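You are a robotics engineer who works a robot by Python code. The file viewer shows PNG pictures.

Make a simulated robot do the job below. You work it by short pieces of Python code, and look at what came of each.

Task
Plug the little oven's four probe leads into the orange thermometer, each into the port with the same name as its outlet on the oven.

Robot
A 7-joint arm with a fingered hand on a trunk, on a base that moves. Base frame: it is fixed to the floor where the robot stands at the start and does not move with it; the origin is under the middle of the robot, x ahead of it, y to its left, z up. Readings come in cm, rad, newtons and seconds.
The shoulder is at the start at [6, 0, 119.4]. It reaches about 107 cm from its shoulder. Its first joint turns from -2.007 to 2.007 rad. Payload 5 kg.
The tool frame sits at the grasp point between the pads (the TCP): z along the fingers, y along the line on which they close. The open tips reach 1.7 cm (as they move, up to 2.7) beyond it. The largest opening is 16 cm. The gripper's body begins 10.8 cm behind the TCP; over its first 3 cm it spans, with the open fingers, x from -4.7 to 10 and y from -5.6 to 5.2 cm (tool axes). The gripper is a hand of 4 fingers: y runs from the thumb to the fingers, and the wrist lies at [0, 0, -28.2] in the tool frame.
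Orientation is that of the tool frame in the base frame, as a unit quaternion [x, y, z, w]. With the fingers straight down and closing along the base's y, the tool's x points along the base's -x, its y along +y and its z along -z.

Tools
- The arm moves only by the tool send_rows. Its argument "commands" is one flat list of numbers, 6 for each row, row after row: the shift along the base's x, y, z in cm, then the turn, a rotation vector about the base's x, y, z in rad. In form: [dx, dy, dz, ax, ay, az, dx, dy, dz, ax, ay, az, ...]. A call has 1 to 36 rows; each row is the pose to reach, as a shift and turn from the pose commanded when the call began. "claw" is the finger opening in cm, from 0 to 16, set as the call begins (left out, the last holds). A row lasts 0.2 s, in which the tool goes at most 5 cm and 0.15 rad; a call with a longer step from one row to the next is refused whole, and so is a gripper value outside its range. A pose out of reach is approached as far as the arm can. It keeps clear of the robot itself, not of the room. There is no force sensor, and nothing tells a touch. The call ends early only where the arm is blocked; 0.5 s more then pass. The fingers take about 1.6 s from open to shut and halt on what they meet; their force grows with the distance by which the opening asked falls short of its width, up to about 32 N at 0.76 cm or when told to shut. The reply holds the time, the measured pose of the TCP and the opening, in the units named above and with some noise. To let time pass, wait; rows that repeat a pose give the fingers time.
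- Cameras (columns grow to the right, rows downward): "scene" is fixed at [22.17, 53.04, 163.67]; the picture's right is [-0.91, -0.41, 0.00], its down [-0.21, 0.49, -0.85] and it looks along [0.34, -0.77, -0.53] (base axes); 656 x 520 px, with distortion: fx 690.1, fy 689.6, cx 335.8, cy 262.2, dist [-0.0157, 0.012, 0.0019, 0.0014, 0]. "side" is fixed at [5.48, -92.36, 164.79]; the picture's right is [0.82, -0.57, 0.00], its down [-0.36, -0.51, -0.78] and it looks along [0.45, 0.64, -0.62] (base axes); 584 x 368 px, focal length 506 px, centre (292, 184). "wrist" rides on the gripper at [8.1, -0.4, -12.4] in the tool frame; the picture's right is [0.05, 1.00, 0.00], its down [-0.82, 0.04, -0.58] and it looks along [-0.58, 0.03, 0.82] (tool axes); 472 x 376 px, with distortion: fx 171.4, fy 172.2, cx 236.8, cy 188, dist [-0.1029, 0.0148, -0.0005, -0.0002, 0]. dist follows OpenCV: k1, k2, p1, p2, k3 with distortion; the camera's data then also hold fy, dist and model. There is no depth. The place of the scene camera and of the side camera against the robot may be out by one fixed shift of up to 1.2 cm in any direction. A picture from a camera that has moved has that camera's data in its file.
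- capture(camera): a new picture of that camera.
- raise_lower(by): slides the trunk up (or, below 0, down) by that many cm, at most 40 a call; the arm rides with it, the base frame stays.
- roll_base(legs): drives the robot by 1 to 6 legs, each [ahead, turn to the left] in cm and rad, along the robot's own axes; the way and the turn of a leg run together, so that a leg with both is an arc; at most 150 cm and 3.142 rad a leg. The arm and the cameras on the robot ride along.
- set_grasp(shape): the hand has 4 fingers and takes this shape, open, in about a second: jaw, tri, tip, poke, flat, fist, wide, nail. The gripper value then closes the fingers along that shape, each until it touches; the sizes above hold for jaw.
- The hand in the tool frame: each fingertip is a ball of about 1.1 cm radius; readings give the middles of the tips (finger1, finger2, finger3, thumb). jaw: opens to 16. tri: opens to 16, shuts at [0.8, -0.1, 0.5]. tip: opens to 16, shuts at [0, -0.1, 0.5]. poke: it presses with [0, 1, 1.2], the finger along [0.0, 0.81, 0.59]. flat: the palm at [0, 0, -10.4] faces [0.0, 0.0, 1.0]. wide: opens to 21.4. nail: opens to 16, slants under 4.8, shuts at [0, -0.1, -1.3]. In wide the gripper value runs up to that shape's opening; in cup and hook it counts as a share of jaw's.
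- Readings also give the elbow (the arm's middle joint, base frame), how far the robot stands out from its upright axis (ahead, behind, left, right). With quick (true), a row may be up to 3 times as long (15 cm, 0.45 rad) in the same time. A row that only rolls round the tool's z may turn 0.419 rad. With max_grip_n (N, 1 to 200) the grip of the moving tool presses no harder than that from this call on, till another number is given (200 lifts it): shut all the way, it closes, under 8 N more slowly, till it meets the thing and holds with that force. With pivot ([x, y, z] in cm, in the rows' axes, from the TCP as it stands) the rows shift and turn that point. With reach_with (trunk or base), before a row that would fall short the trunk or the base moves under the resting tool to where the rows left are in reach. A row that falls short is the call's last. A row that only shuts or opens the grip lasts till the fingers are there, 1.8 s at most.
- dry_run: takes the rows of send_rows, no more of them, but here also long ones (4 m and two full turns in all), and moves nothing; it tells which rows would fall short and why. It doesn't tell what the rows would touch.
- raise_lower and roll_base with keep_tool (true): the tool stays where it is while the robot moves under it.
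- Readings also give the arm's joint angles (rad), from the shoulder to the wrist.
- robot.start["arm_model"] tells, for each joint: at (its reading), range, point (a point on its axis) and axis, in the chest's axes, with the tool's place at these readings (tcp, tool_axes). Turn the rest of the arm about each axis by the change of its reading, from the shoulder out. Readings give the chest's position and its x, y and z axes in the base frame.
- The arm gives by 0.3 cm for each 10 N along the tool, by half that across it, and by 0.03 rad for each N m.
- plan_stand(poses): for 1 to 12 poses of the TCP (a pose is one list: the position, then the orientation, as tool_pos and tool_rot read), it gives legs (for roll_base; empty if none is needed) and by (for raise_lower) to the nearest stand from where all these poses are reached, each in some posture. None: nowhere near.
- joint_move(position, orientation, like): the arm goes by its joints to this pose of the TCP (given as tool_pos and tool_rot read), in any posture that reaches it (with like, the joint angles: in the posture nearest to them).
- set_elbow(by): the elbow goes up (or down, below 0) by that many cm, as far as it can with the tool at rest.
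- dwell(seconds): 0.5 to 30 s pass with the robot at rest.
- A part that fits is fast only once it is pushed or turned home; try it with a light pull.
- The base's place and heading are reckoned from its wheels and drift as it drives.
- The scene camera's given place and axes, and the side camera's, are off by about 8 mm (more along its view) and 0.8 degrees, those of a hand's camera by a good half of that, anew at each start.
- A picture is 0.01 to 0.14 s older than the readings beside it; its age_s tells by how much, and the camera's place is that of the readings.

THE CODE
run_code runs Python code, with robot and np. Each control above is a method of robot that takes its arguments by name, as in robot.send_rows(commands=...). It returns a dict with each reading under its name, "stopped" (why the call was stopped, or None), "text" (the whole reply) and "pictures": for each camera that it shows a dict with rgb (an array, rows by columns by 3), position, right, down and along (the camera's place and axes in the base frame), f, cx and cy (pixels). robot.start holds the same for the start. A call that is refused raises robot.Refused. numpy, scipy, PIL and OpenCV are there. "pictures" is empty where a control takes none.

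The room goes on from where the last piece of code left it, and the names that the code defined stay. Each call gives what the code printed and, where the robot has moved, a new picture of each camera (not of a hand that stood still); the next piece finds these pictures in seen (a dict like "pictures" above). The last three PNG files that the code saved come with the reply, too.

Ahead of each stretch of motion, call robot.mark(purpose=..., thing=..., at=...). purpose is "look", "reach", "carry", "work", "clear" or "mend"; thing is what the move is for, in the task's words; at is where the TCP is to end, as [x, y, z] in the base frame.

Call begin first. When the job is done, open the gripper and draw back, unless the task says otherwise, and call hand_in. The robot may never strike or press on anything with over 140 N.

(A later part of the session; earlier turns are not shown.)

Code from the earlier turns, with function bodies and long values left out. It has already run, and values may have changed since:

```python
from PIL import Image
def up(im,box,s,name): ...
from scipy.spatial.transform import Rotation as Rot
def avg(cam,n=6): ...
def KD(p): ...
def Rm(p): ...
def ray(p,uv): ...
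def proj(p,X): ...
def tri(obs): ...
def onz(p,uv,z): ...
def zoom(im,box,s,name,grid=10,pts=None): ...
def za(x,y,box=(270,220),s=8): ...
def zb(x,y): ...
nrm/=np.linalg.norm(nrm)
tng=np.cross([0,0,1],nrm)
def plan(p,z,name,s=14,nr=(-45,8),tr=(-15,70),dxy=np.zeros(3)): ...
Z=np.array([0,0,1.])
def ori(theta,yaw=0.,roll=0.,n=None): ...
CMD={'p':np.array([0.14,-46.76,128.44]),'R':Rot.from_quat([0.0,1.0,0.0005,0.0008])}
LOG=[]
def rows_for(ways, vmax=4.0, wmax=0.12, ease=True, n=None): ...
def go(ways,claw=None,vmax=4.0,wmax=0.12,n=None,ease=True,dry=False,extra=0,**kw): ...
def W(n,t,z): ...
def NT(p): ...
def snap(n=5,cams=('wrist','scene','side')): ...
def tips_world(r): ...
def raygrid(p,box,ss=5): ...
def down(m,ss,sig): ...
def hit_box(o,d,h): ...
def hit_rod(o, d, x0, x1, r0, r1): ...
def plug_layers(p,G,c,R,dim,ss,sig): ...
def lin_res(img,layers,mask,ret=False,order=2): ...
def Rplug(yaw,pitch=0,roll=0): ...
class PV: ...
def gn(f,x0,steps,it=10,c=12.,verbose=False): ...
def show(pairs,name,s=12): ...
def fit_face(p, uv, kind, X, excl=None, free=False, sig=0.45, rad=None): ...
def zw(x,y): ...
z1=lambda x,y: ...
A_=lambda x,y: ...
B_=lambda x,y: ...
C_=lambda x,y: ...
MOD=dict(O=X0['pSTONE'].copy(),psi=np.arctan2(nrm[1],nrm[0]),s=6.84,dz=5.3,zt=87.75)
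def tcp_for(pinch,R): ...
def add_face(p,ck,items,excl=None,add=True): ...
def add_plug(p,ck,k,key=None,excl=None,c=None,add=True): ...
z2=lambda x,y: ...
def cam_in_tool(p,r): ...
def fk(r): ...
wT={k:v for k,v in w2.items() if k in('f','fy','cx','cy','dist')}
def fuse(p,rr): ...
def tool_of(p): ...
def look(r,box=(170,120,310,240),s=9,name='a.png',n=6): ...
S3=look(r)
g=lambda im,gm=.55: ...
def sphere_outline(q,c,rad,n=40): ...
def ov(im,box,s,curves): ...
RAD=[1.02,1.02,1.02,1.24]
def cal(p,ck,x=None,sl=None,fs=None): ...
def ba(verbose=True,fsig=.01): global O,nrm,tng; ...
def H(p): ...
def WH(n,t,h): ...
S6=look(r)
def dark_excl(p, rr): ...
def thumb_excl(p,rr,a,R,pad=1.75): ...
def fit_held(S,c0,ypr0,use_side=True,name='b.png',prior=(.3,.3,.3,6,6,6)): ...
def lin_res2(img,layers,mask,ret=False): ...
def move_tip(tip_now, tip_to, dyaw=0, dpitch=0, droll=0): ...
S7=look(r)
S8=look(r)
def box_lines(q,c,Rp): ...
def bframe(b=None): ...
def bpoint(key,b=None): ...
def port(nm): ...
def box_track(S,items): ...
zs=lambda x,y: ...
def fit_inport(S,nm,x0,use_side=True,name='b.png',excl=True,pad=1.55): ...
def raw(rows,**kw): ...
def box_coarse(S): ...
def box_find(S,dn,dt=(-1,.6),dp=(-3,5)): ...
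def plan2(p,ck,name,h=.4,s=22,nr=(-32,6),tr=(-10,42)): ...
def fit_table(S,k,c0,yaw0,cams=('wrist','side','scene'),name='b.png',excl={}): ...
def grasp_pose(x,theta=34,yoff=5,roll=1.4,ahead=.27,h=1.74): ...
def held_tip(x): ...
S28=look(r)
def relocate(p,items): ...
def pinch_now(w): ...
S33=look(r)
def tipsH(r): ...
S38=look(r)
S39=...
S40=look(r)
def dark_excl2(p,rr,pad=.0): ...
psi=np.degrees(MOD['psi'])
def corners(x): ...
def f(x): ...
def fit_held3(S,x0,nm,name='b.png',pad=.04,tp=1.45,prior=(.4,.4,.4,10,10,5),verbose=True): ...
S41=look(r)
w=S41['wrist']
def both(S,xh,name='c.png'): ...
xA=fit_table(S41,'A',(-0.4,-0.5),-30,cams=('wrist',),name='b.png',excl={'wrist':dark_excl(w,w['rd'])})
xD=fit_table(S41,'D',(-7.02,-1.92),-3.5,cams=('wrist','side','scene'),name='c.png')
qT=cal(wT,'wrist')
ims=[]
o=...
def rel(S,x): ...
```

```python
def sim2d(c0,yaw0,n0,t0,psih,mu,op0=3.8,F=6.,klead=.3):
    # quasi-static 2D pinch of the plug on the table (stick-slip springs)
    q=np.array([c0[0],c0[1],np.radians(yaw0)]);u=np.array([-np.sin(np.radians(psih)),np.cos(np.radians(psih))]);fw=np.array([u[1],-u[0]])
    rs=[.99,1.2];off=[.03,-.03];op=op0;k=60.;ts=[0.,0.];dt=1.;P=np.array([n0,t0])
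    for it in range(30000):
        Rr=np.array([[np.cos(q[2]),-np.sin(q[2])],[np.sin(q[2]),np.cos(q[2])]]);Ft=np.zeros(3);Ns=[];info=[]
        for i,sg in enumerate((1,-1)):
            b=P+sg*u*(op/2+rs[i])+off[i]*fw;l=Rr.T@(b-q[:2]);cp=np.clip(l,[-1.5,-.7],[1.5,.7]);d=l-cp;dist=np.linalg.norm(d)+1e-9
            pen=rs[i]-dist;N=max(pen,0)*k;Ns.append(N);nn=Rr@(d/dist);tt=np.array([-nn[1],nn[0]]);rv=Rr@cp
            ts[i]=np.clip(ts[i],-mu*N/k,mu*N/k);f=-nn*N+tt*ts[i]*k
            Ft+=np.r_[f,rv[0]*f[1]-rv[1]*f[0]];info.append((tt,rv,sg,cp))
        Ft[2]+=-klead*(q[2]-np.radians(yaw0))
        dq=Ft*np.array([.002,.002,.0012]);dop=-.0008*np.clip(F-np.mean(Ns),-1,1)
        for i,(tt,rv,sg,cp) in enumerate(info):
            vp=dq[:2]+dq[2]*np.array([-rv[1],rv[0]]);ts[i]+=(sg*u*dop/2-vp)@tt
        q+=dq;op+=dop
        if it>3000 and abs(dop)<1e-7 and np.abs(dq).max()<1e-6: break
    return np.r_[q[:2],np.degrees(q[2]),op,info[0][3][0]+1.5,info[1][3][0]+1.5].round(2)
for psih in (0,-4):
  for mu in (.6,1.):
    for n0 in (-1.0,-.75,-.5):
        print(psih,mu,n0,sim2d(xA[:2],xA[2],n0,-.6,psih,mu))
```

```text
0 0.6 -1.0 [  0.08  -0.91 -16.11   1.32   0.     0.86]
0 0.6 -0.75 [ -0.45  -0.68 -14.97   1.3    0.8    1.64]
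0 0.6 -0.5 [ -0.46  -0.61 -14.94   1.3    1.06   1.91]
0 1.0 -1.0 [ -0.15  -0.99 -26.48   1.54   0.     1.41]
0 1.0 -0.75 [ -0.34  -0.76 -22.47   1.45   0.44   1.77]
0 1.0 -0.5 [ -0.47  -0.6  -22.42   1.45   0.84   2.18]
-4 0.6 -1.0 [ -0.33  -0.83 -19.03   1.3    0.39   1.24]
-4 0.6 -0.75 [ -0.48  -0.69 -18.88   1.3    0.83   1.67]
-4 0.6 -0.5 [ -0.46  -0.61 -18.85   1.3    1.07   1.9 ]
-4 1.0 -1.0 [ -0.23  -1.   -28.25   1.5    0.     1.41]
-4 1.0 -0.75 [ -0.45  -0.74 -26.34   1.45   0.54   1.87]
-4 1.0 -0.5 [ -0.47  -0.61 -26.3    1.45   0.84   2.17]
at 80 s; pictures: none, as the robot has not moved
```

```python
RA=ori(21,0,0.6);PINCH=np.array([0,-.03,.5])
pa=tcp_for(WH(-0.70,-0.85,1.3),RA);pa[2]=MOD['zt']+1.70
print(H(pa))
for f_ in [(3,12.4,-1.4),(-3,12.4,-1.4),(3,11,-.35),(-3,11,-.35),(-3,9.5,.5)]: print(H(pa+RA.apply(f_)))
robot.mark(purpose='mend',thing='STONE probe plug, slipped onto the table',at=[float(v) for v in pa])
r=go([(pa+2.7*Z,RA),(pa,RA)],claw=3.9,vmax=1.3,wmax=.08,extra=1,max_grip_n=6)
S42=look(r);w=S42['wrist']
```

```text
[-0.879 -0.825  1.7  ]
[-4.182 11.572  2.062]
[ 1.42  11.549  4.212]
[-3.805 10.182  1.067]
[ 1.796 10.16   3.217]
[2.101 8.668 2.408]
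rows 9 t 82.1 stopped None pos [58.45, -54.31, 89.97] err(n,t,z) [-0.046 -0.15   0.101] rot err [-0.006  0.001 -0.003] open 3.89 tips [[3.07, 12.56, -1.48], [0.11, 2.97, 0.59], [-3.0, 12.23, -1.21], [-0.05, -3.25, 0.39]]
at 82 s; pictures: scene, wrist, side, a.png
```

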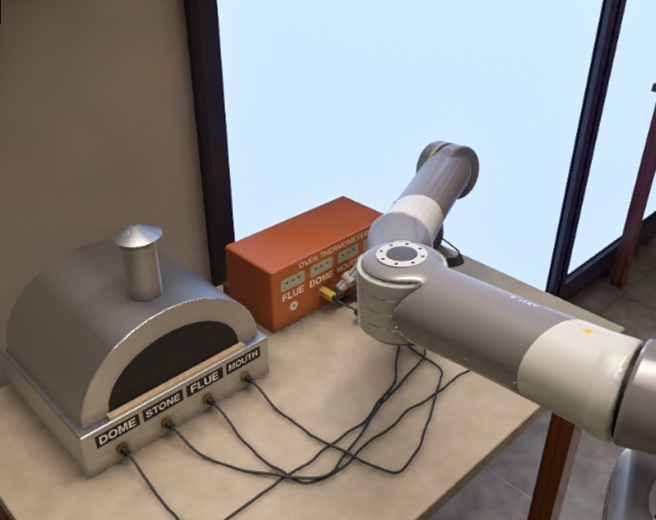

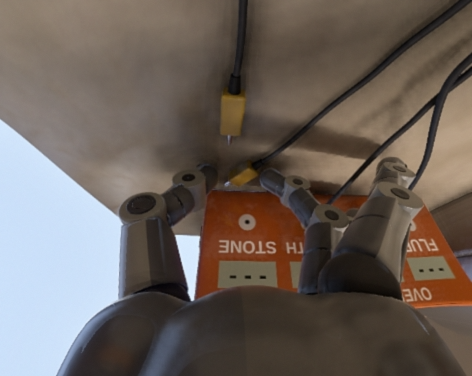

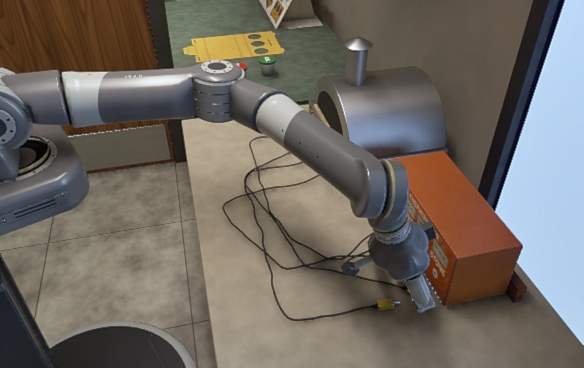

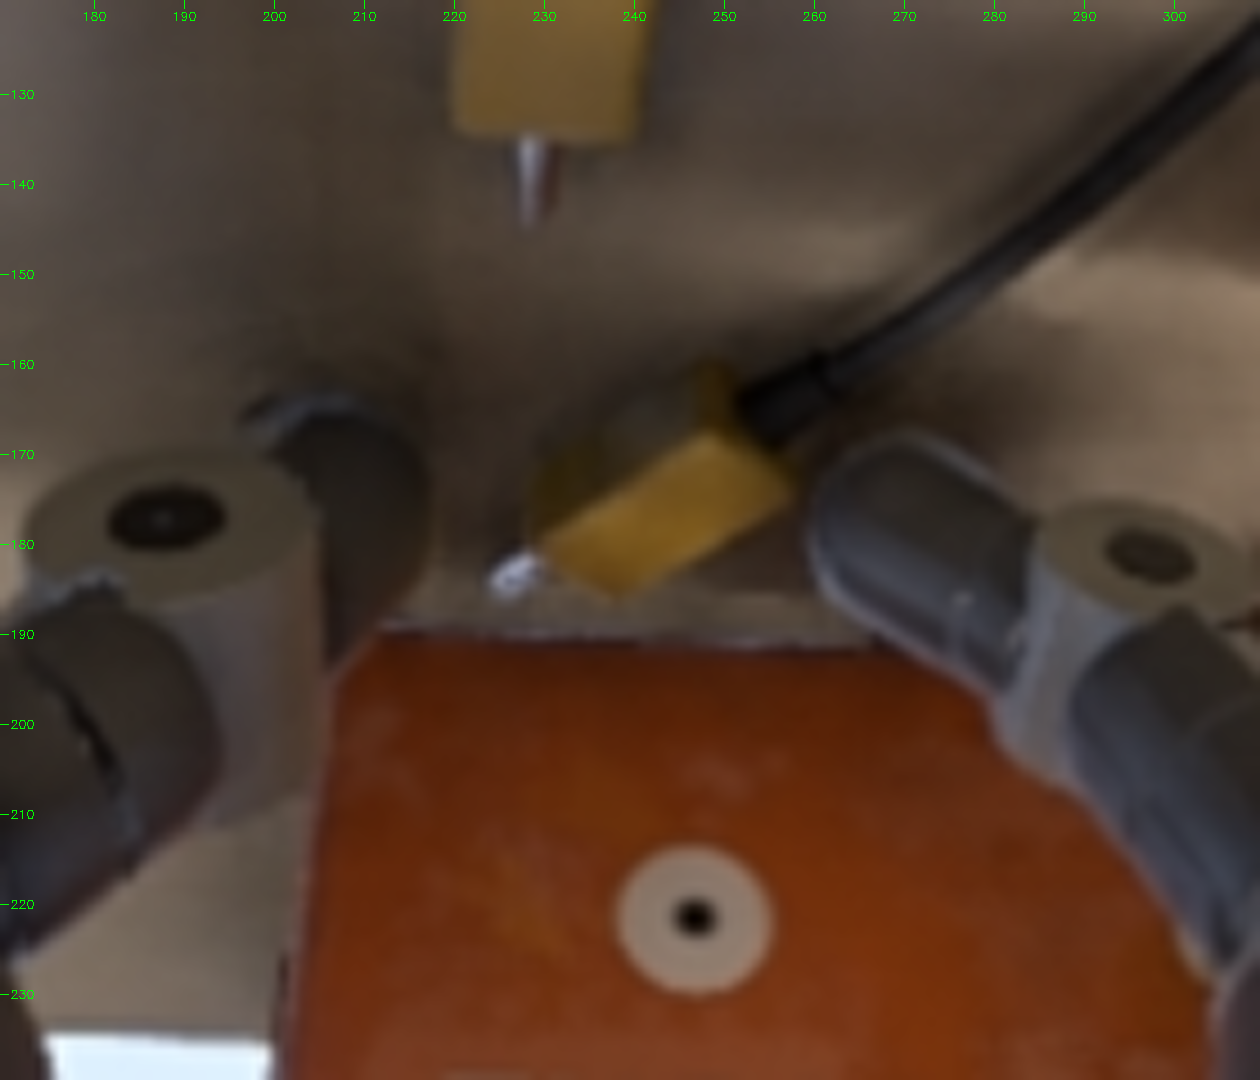

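```python
print(r['text'])
print(LOG[-2]['text'])
print(H(np.array(r['elbow'])))
relocate(w,['d4','pSTONE','d1'])
xA=fit_table(S42,'A',xA[:2],xA[2],cams=('wrist',),name='b.png',excl={'wrist':dark_excl(w,w['rd'])})
a,R=tool_of(w);print('pinch',H(a+R@np.array([0,-.03,.5])))
```

```text
time_s: 82.1
tool_pos: [58.45, -54.31, 89.97]
tool_rot: [0.179, 0.967, -0.031, 0.18]
opening: 3.89
shape: tip
fingertips: [[3.07, 12.56, -1.48], [0.11, 2.97, 0.59], [-3.0, 12.23, -1.21], [-0.05, -3.25, 0.39]]
joint angles: [0.208, 1.639, -1.567, 1.311, 1.466, 1.691, 3.016]
elbow: [43.1, -11.86, 117.32]
joints allow a turn about the tool's z of: [0.0, -6.109]
trunk travel left (down, up): [-80.3, 18.7]
robot x, y, heading: [-0.02, 0.13, 0.001]
stands out: [66.5, 30.2, 34.5, 62.1]
chest position: [0.07, 0.02, 120.23]
chest axes: [[1.0, 0.0, 0.0], [0.0, 1.0, 0.0], [0.0, 0.0, 1.0]]
time_s: 79.6
tool_pos: [58.22, -53.01, 93.72]
tool_rot: [0.148, 0.944, -0.036, 0.292]
opening: 0.01
shape: tip
fingertips: [[2.99, 12.36, -1.41], [0.02, 0.77, 0.6], [-3.06, 12.3, -1.36], [0.01, -1.29, 0.42]]
joint angles: [0.721, 0.846, -0.284, 1.553, 1.054, 0.651, 2.985]
elbow: [28.81, -21.75, 142.24]
joints allow a turn about the tool's z of: [0.0, -6.283]
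trunk travel left (down, up): [-80.3, 18.7]
robot x, y, heading: [-0.02, 0.13, 0.001]
stands out: [65.1, 30.2, 34.5, 59.4]
chest position: [-0.02, 0.05, 119.37]
chest axes: [[1.0, 0.0, -0.0001], [0.0, 1.0, 0.0001], [0.0001, -0.0001, 1.0]]
[-30.327  33.276  29.151]
res [-0.015  0.831  0.016 -0.136 -0.02  -0.101] tcp [-0.884 -1.017  1.854] cmd [-0.879 -0.825  1.7  ] tips [array([-4.223, 11.557,  2.198]), array([-0.761,  1.956,  1.28 ]), array([ 1.536, 11.19 ,  4.127]), array([-0.712, -4.266,  1.491])]
A ('wrist',) [ -0.313  -0.673 -39.106] 7.3 rear [-1.477  0.273  0.585]
pinch [-0.704 -1.045  1.387]
at 82 s; pictures: b.png
```

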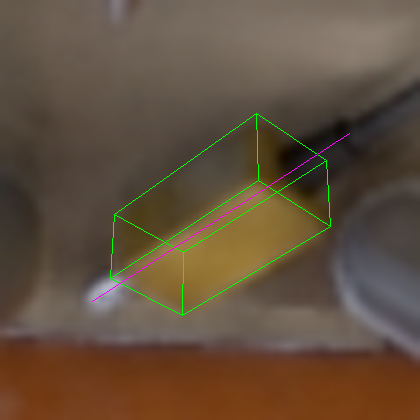

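```python
for items in (['pSTONE','d1'],['pSTONE'],['pSTONE','d4']):
    w['slack']=np.zeros(6);relocate(w,items)
    x_=fit_table(S42,'A',xA[:2],xA[2],cams=('wrist',),name='b.png',excl={'wrist':dark_excl(w,w['rd'])})
    x2=fit_table(S42,'D',xD[:2],xD[2],cams=('wrist',),name='c.png')
    a,R=tool_of(w);print('pinch',H(a+R@np.array([0,-.03,.5])))
q=cal(w,'wrist')
zoom(w['rgb'],(180,180,472,320),4,'a.png',pts=proj(q,[bpoint(k) for k in('d1','d2','d3','d4','pSTONE','pMOUTH','pDOME','pFLUE')]))
```

```text
res [-0.027  0.014  0.013 -0.036] tcp [-0.877 -1.011  1.833] cmd [-0.879 -0.825  1.7  ] tips [array([-4.219, 11.562,  2.185]), array([-0.755,  1.962,  1.261]), array([ 1.54 , 11.195,  4.114]), array([-0.705, -4.259,  1.468])]
A ('wrist',) [ -0.331  -0.673 -39.034] 7.3 rear [-1.496  0.272  0.585]
D ('wrist',) [-6.968 -1.956 -4.257] 7.1 rear [-8.464 -1.845  0.585]
pinch [-0.698 -1.039  1.367]
res [-0.014 -0.018] tcp [-0.867 -1.01   1.833] cmd [-0.879 -0.825  1.7  ] tips [array([-4.207, 11.564,  2.187]), array([-0.744,  1.963,  1.261]), array([ 1.552, 11.195,  4.117]), array([-0.695, -4.258,  1.466])]
A ('wrist',) [ -0.32   -0.673 -39.034] 7.3 rear [-1.485  0.272  0.585]
D ('wrist',) [-6.956 -1.953 -4.312] 7.1 rear [-8.451 -1.84   0.585]
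pinch [-0.687 -1.038  1.366]
res [-0.013 -0.325 -0.003  0.151] tcp [-1.011 -1.026  1.926] cmd [-0.879 -0.825  1.7  ] tips [array([-4.35 , 11.548,  2.28 ]), array([-0.888,  1.947,  1.354]), array([ 1.409, 11.179,  4.21 ]), array([-0.839, -4.274,  1.559])]
A ('wrist',) [ -0.342  -0.681 -39.175] 7.3 rear [-1.504  0.266  0.585]
D ('wrist',) [-7.047 -1.971 -4.276] 7.1 rear [-8.543 -1.859  0.585]
pinch [-0.831 -1.054  1.459]
at 82 s; pictures: b.png, c.png, a.png
```

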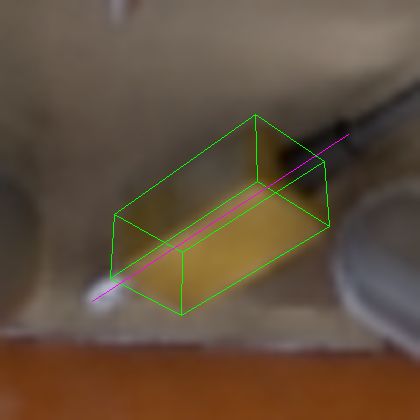

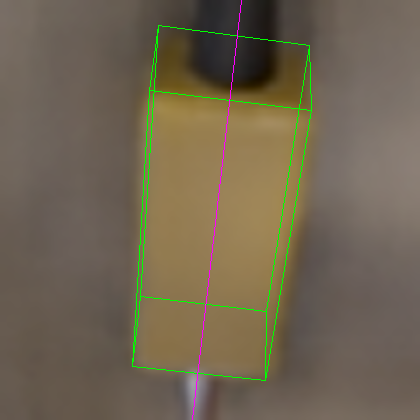

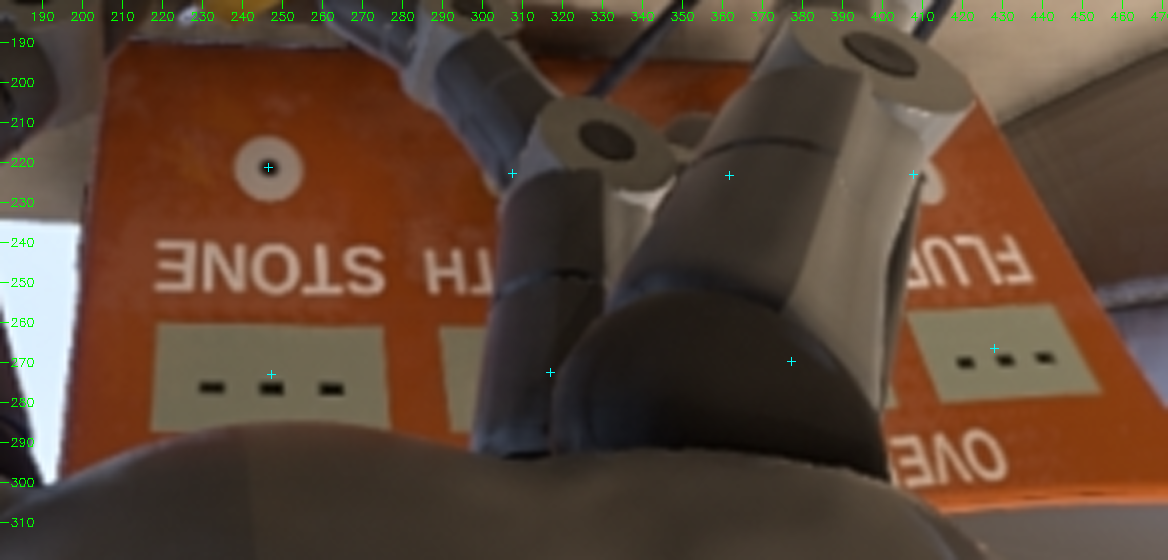

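```python
w['slack']=np.zeros(6);relocate(w,['pSTONE','d1'])
r=go([(CMD['p']+0.16*nrm+0.3*tng,None)],claw=0,max_grip_n=7,n=2,extra=3)
S43=look(r);w=S43['wrist'];relocate(w,['pSTONE','d1'])
xA=fit_table(S43,'A',[-.35,-.7],-18,cams=('wrist',),name='b.png',excl={'wrist':dark_excl2(w,w['rd'],.05)})
rel(S43,[xA[0],xA[1],.585,xA[2],0,0]);print(r['elbow'],r['joint_angles'] if 'joint_angles' in r else r.keys())
```

```text
res [-0.027  0.014  0.013 -0.036] tcp [-0.877 -1.011  1.833] cmd [-0.879 -0.825  1.7  ] tips [array([-4.219, 11.562,  2.185]), array([-0.755,  1.962,  1.261]), array([ 1.54 , 11.195,  4.114]), array([-0.705, -4.259,  1.468])]
rows 5 t 83.6 stopped None pos [58.64, -54.06, 89.99] err(n,t,z) [-0.117 -0.149  0.121] rot err [-0.006  0.001 -0.003] open 1.65 tips [[3.02, 12.3, -1.34], [0.03, 1.46, 0.53], [-2.96, 11.99, -1.13], [-0.01, -2.22, 0.47]]
res [-0.007  0.082  0.015 -0.129] tcp [-0.823 -0.639  1.802] cmd [-0.719 -0.525  1.7  ] tips [array([-4.058, 11.678,  2.036]), array([-0.653,  0.823,  1.305]), array([ 1.597, 11.327,  3.985]), array([-0.657, -2.857,  1.355])]
A ('wrist',) [ -0.672  -0.841 -14.258] 6.4 rear [-2.126 -0.472  0.585]
  ball 1 ahead of rear 1.16 lat 1.63 above top 0.08
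  ball 3 ahead of rear 1.98 lat -1.96 above top 0.23
[42.69, -11.33, 115.05] dict_keys(['stopped', 'text', 'time_s', 'tool_pos', 'tool_rot', 'opening', 'shape', 'fingertips', 'joint angles', 'elbow', "joints allow a turn about the tool's z of", 'trunk travel left (down, up)', 'robot x, y, heading', 'stands out', 'chest position', 'chest axes', 'pictures'])
at 84 s; pictures: scene, wrist, side, a.png, b.png
```

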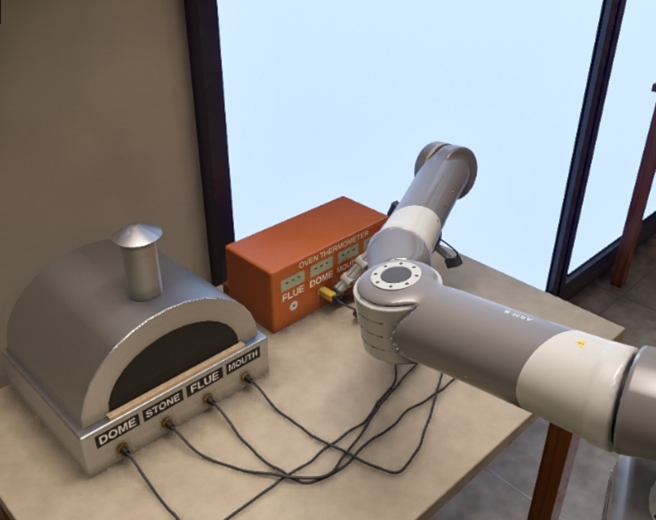

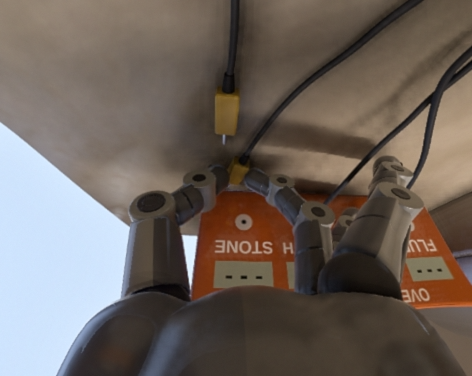

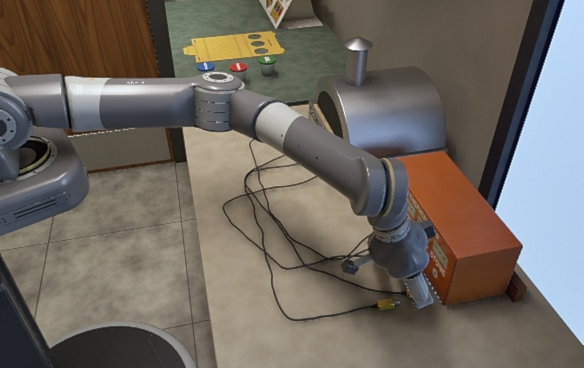

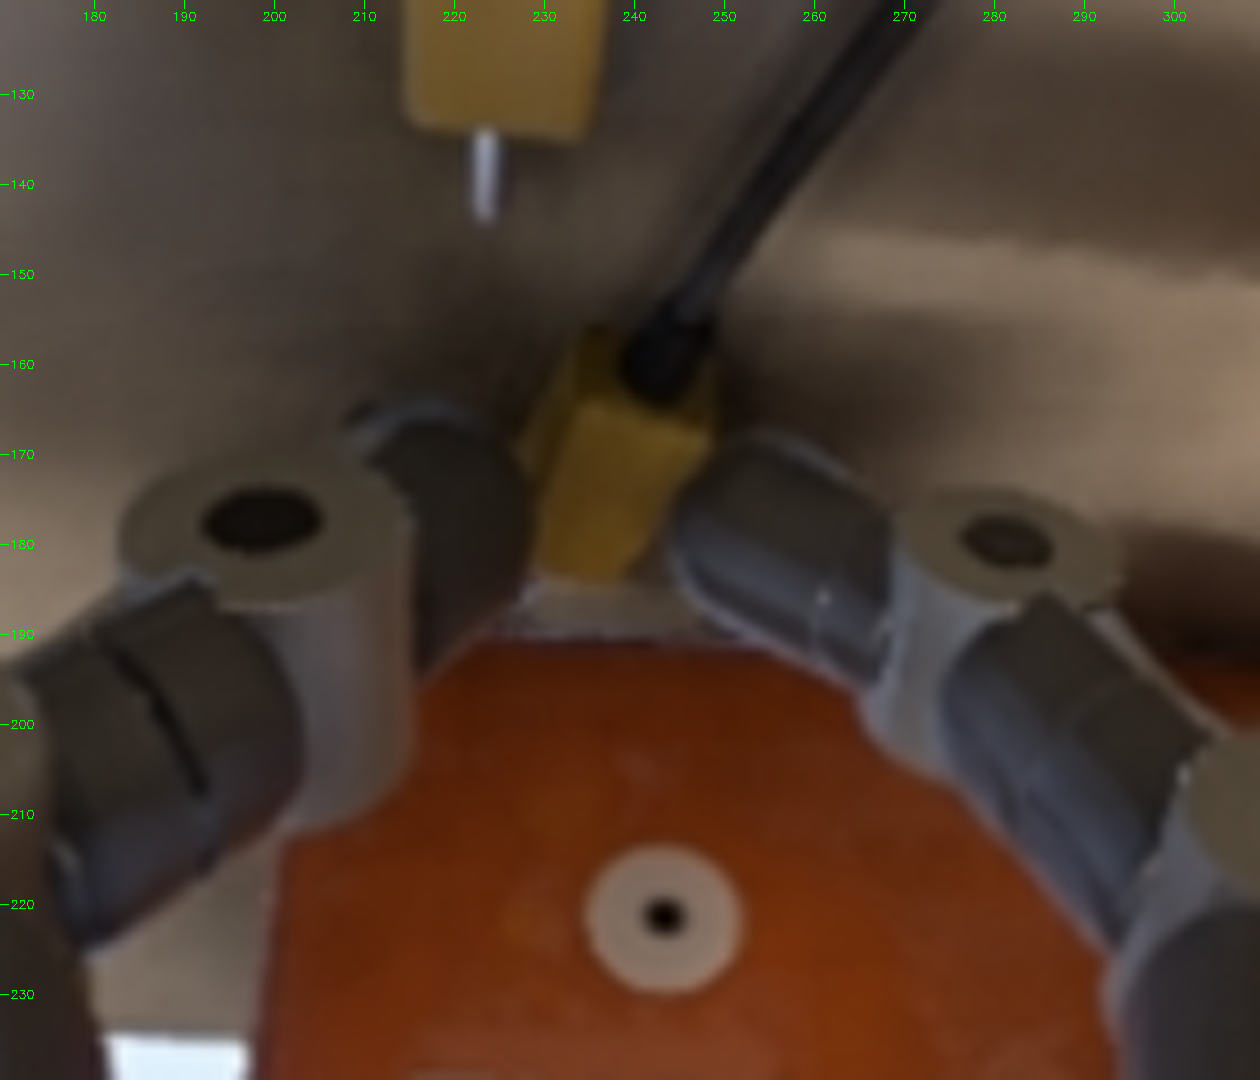

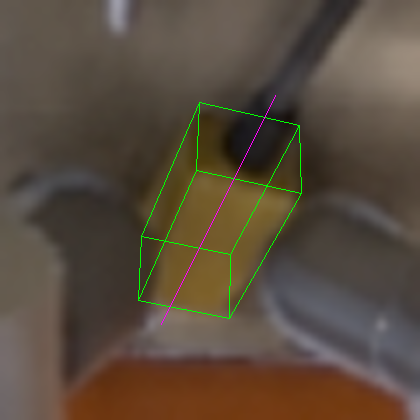

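```python
cp=robot.capture(camera='wrist');print({k:v for k,v in cp.items() if k not in('pictures','text')})
r2=cp if 'fingertips' in cp else r
S44=look(r2);w=S44['wrist'];relocate(w,['pSTONE','d1'])
xA=fit_table(S44,'A',xA[:2],-10,cams=('wrist',),name='b.png',excl={'wrist':dark_excl2(w,w['rd'],.05)})
rel(S44,[xA[0],xA[1],.585,xA[2],0,0])
```

```text
{'stopped': None, 'taken': ''}
res [-0.007  0.082  0.014 -0.129] tcp [-0.823 -0.639  1.802] cmd [-0.719 -0.525  1.7  ] tips [array([-4.057, 11.678,  2.035]), array([-0.653,  0.823,  1.304]), array([ 1.598, 11.327,  3.985]), array([-0.657, -2.857,  1.354])]
A ('wrist',) [ -0.669  -0.834 -13.872] 6.3 rear [-2.125 -0.474  0.585]
  ball 1 ahead of rear 1.17 lat 1.63 above top 0.08
  ball 3 ahead of rear 1.97 lat -1.97 above top 0.23
at 84 s; pictures: a.png, b.png
```

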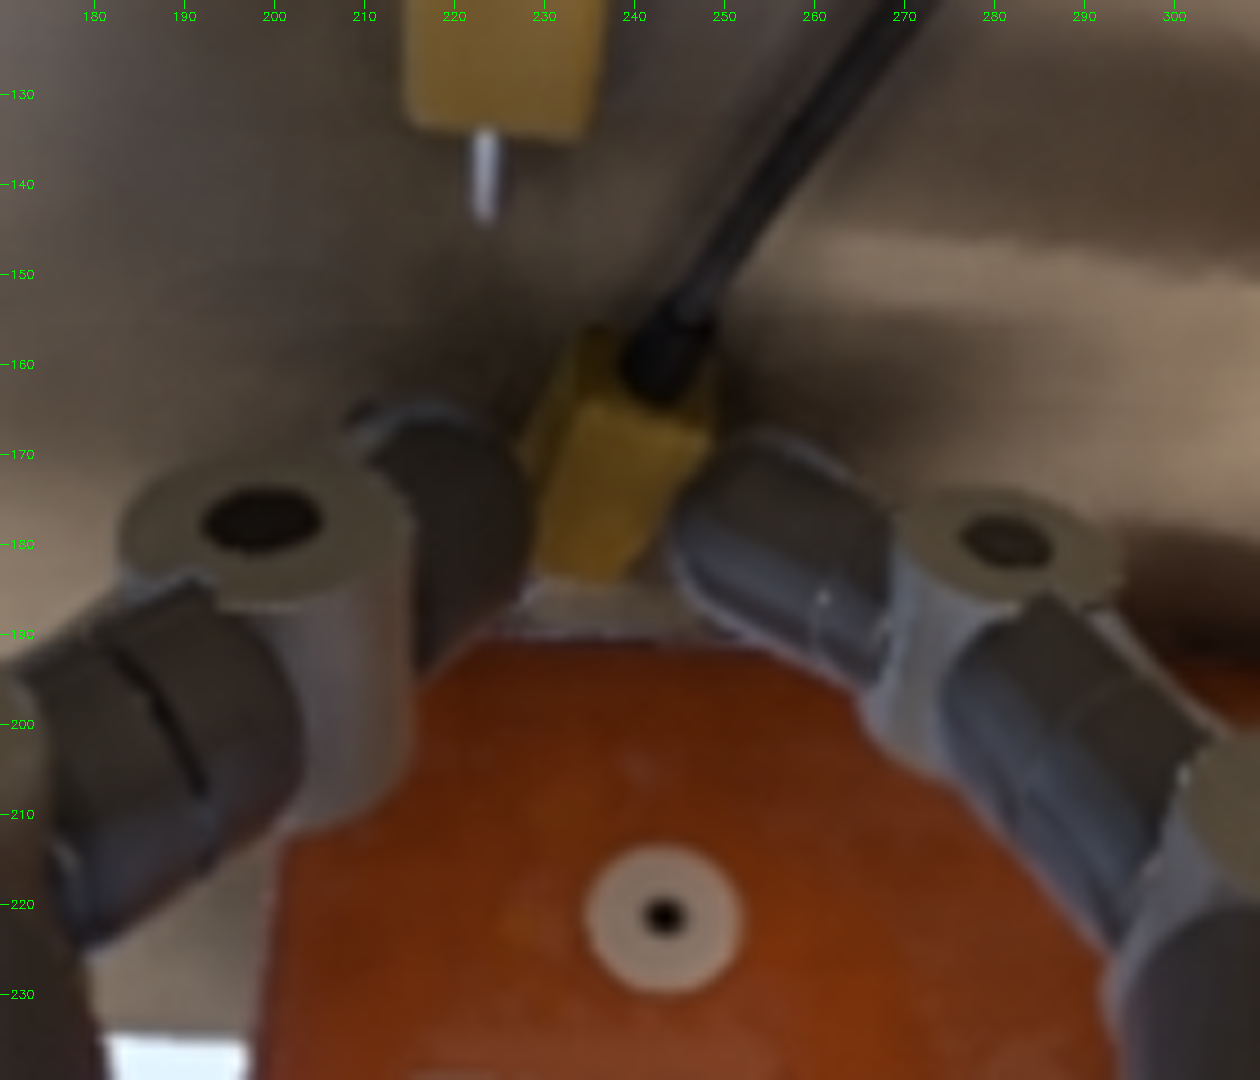

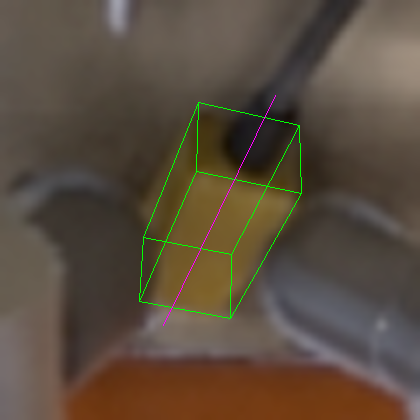

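```python
r=go([(CMD['p']+0.04*Z,None)],max_grip_n=8,n=1,extra=3)
S45=look(r);w=S45['wrist'];relocate(w,['pSTONE','d1'])
xA=fit_table(S45,'A',xA[:2],-10,cams=('wrist',),name='b.png',excl={'wrist':dark_excl2(w,w['rd'],.05)})
rel(S45,[xA[0],xA[1],.585,xA[2],0,0]);print(r['elbow'],r['joint angles'])
```

```text
rows 4 t 85.0 stopped None pos [58.74, -53.94, 90.06] err(n,t,z) [-0.066 -0.001  0.151] rot err [ 0.002 -0.002 -0.003] open 1.28 tips [[3.03, 9.93, 0.33], [0.07, 1.43, 0.49], [-2.97, 9.83, 0.26], [0.03, -1.99, 0.37]]
res [-0.051 -0.04   0.028  0.012] tcp [-0.748 -0.569  1.873] cmd [-0.719 -0.525  1.74 ] tips [array([-3.418,  9.39 ,  0.609]), array([-0.632,  0.867,  1.41 ]), array([2.156, 9.238, 2.826]), array([-0.652, -2.554,  1.491])]
A ('wrist',) [ -0.597  -0.792 -13.666] 6.2 rear [-2.054 -0.437  0.585]
  ball 1 ahead of rear 1.18 lat 1.63 above top 0.16
  ball 3 ahead of rear 1.91 lat -1.71 above top 0.28
[42.6, -12.11, 114.71] [0.208, 1.714, -1.667, 1.307, 1.517, 1.791, 3.012]
at 85 s; pictures: scene, wrist, side, a.png, b.png
```

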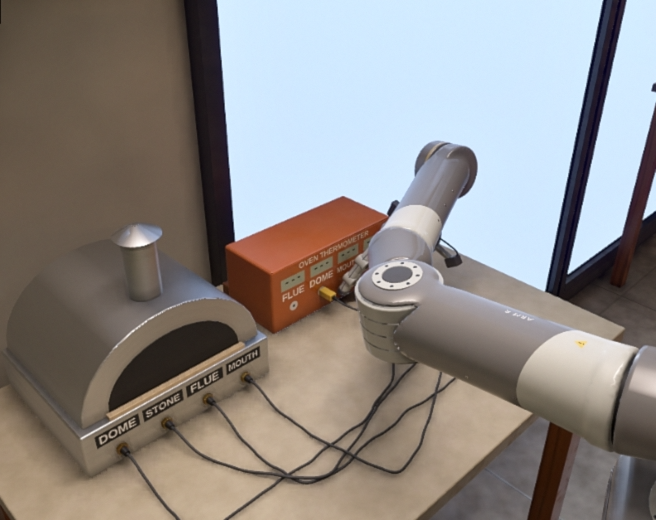

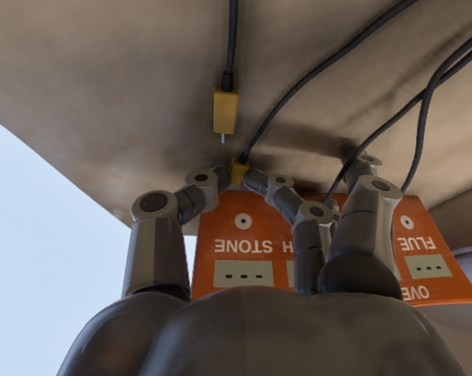

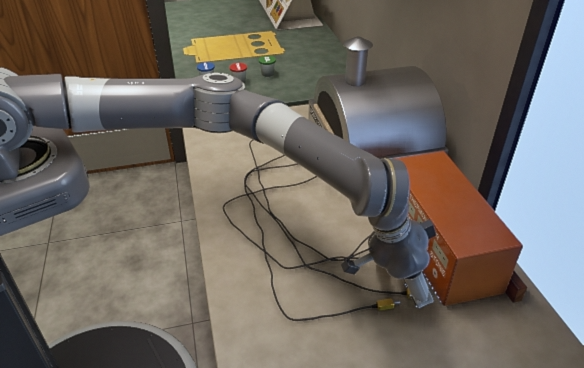

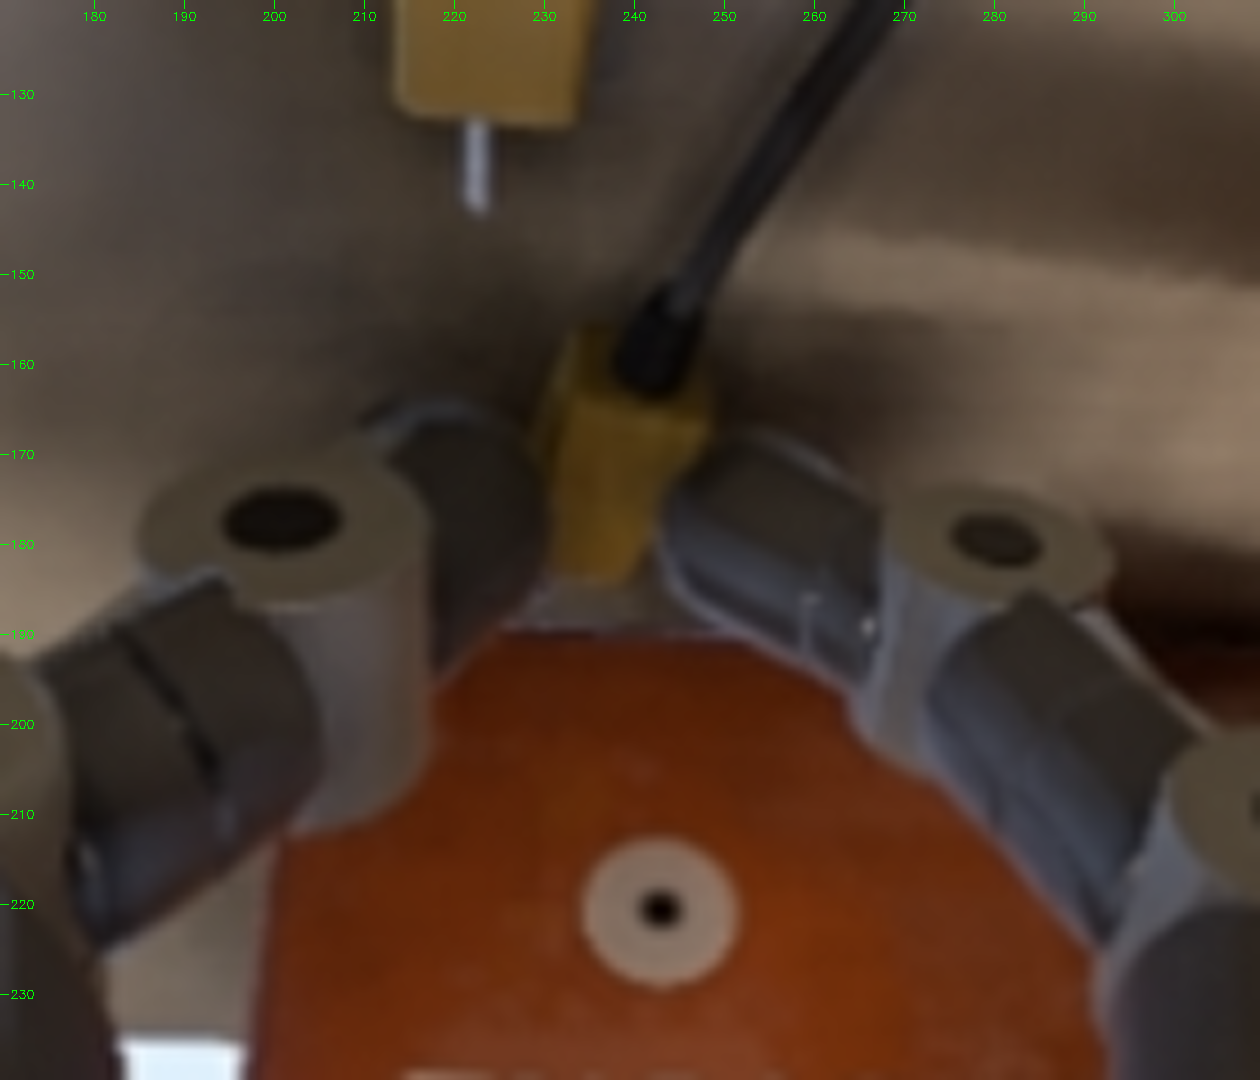

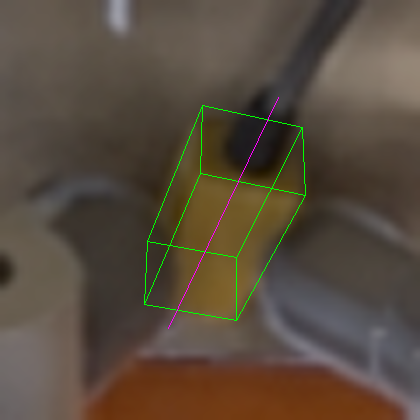

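```python
tip0=WH(xA[0],xA[1],.585)+Rplug(psi+xA[2])[:,0]*2.85-0.1*Z
pe,Re=move_tip(tip0,port('STONE')-1.15*nrm+0.02*Z,dyaw=12.5)
print(H(pe))
robot.mark(purpose='carry',thing='STONE probe plug to the STONE port',at=[float(v) for v in pe])
r=go([(CMD['p']+1.0*Z-0.1*nrm+.1*tng,None),(pe,Re)],vmax=1.0,wmax=.07,extra=1)
S46=look(r);w=S46['wrist'];relocate(w,['pSTONE','d4'] )
print(r['elbow'],r['joint angles'])
xh,tip=fit_held3(S46,[-0.6,0.07,4.2,0,0,0],'STONE');rel(S46,xh);both(S46,xh)
```

```text
[-0.789  0.367  5.465]
rows 8 t 87.1 stopped None pos [59.26, -53.05, 93.65] err(n,t,z) [0.175 0.123 0.016] rot err [ 0.  0. -0.] open 0.01 tips [[3.0, 11.06, -0.3], [0.01, 0.61, 0.63], [-3.02, 11.04, -0.48], [-0.1, -1.18, 0.41]]
res [ 4.401 -1.289 -0.747  0.148] tcp [-0.836  0.404  5.527] cmd [-0.789  0.367  5.465] tips [array([-6.079, 10.579,  4.894]), array([-0.761,  1.054,  4.943]), array([-0.637, 11.735,  7.201]), array([-0.348, -0.691,  5.163])]
[42.55, -13.41, 117.89] [0.241, 1.634, -1.656, 1.269, 1.403, 1.904, 2.751]
plug centre [-1.252 -0.019  5.153] yaw,pitch,roll [ -5.033  25.108 -14.426] tip [ 1.319 -0.245  6.362] rms 11.6
  ball 1 ahead of rear 1.78 lat 1.16 above top -0.63
  ball 3 ahead of rear 2.28 lat -0.5 above top -1.13
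at 87 s; pictures: scene, wrist, side, a.png, b.png, c.png
```

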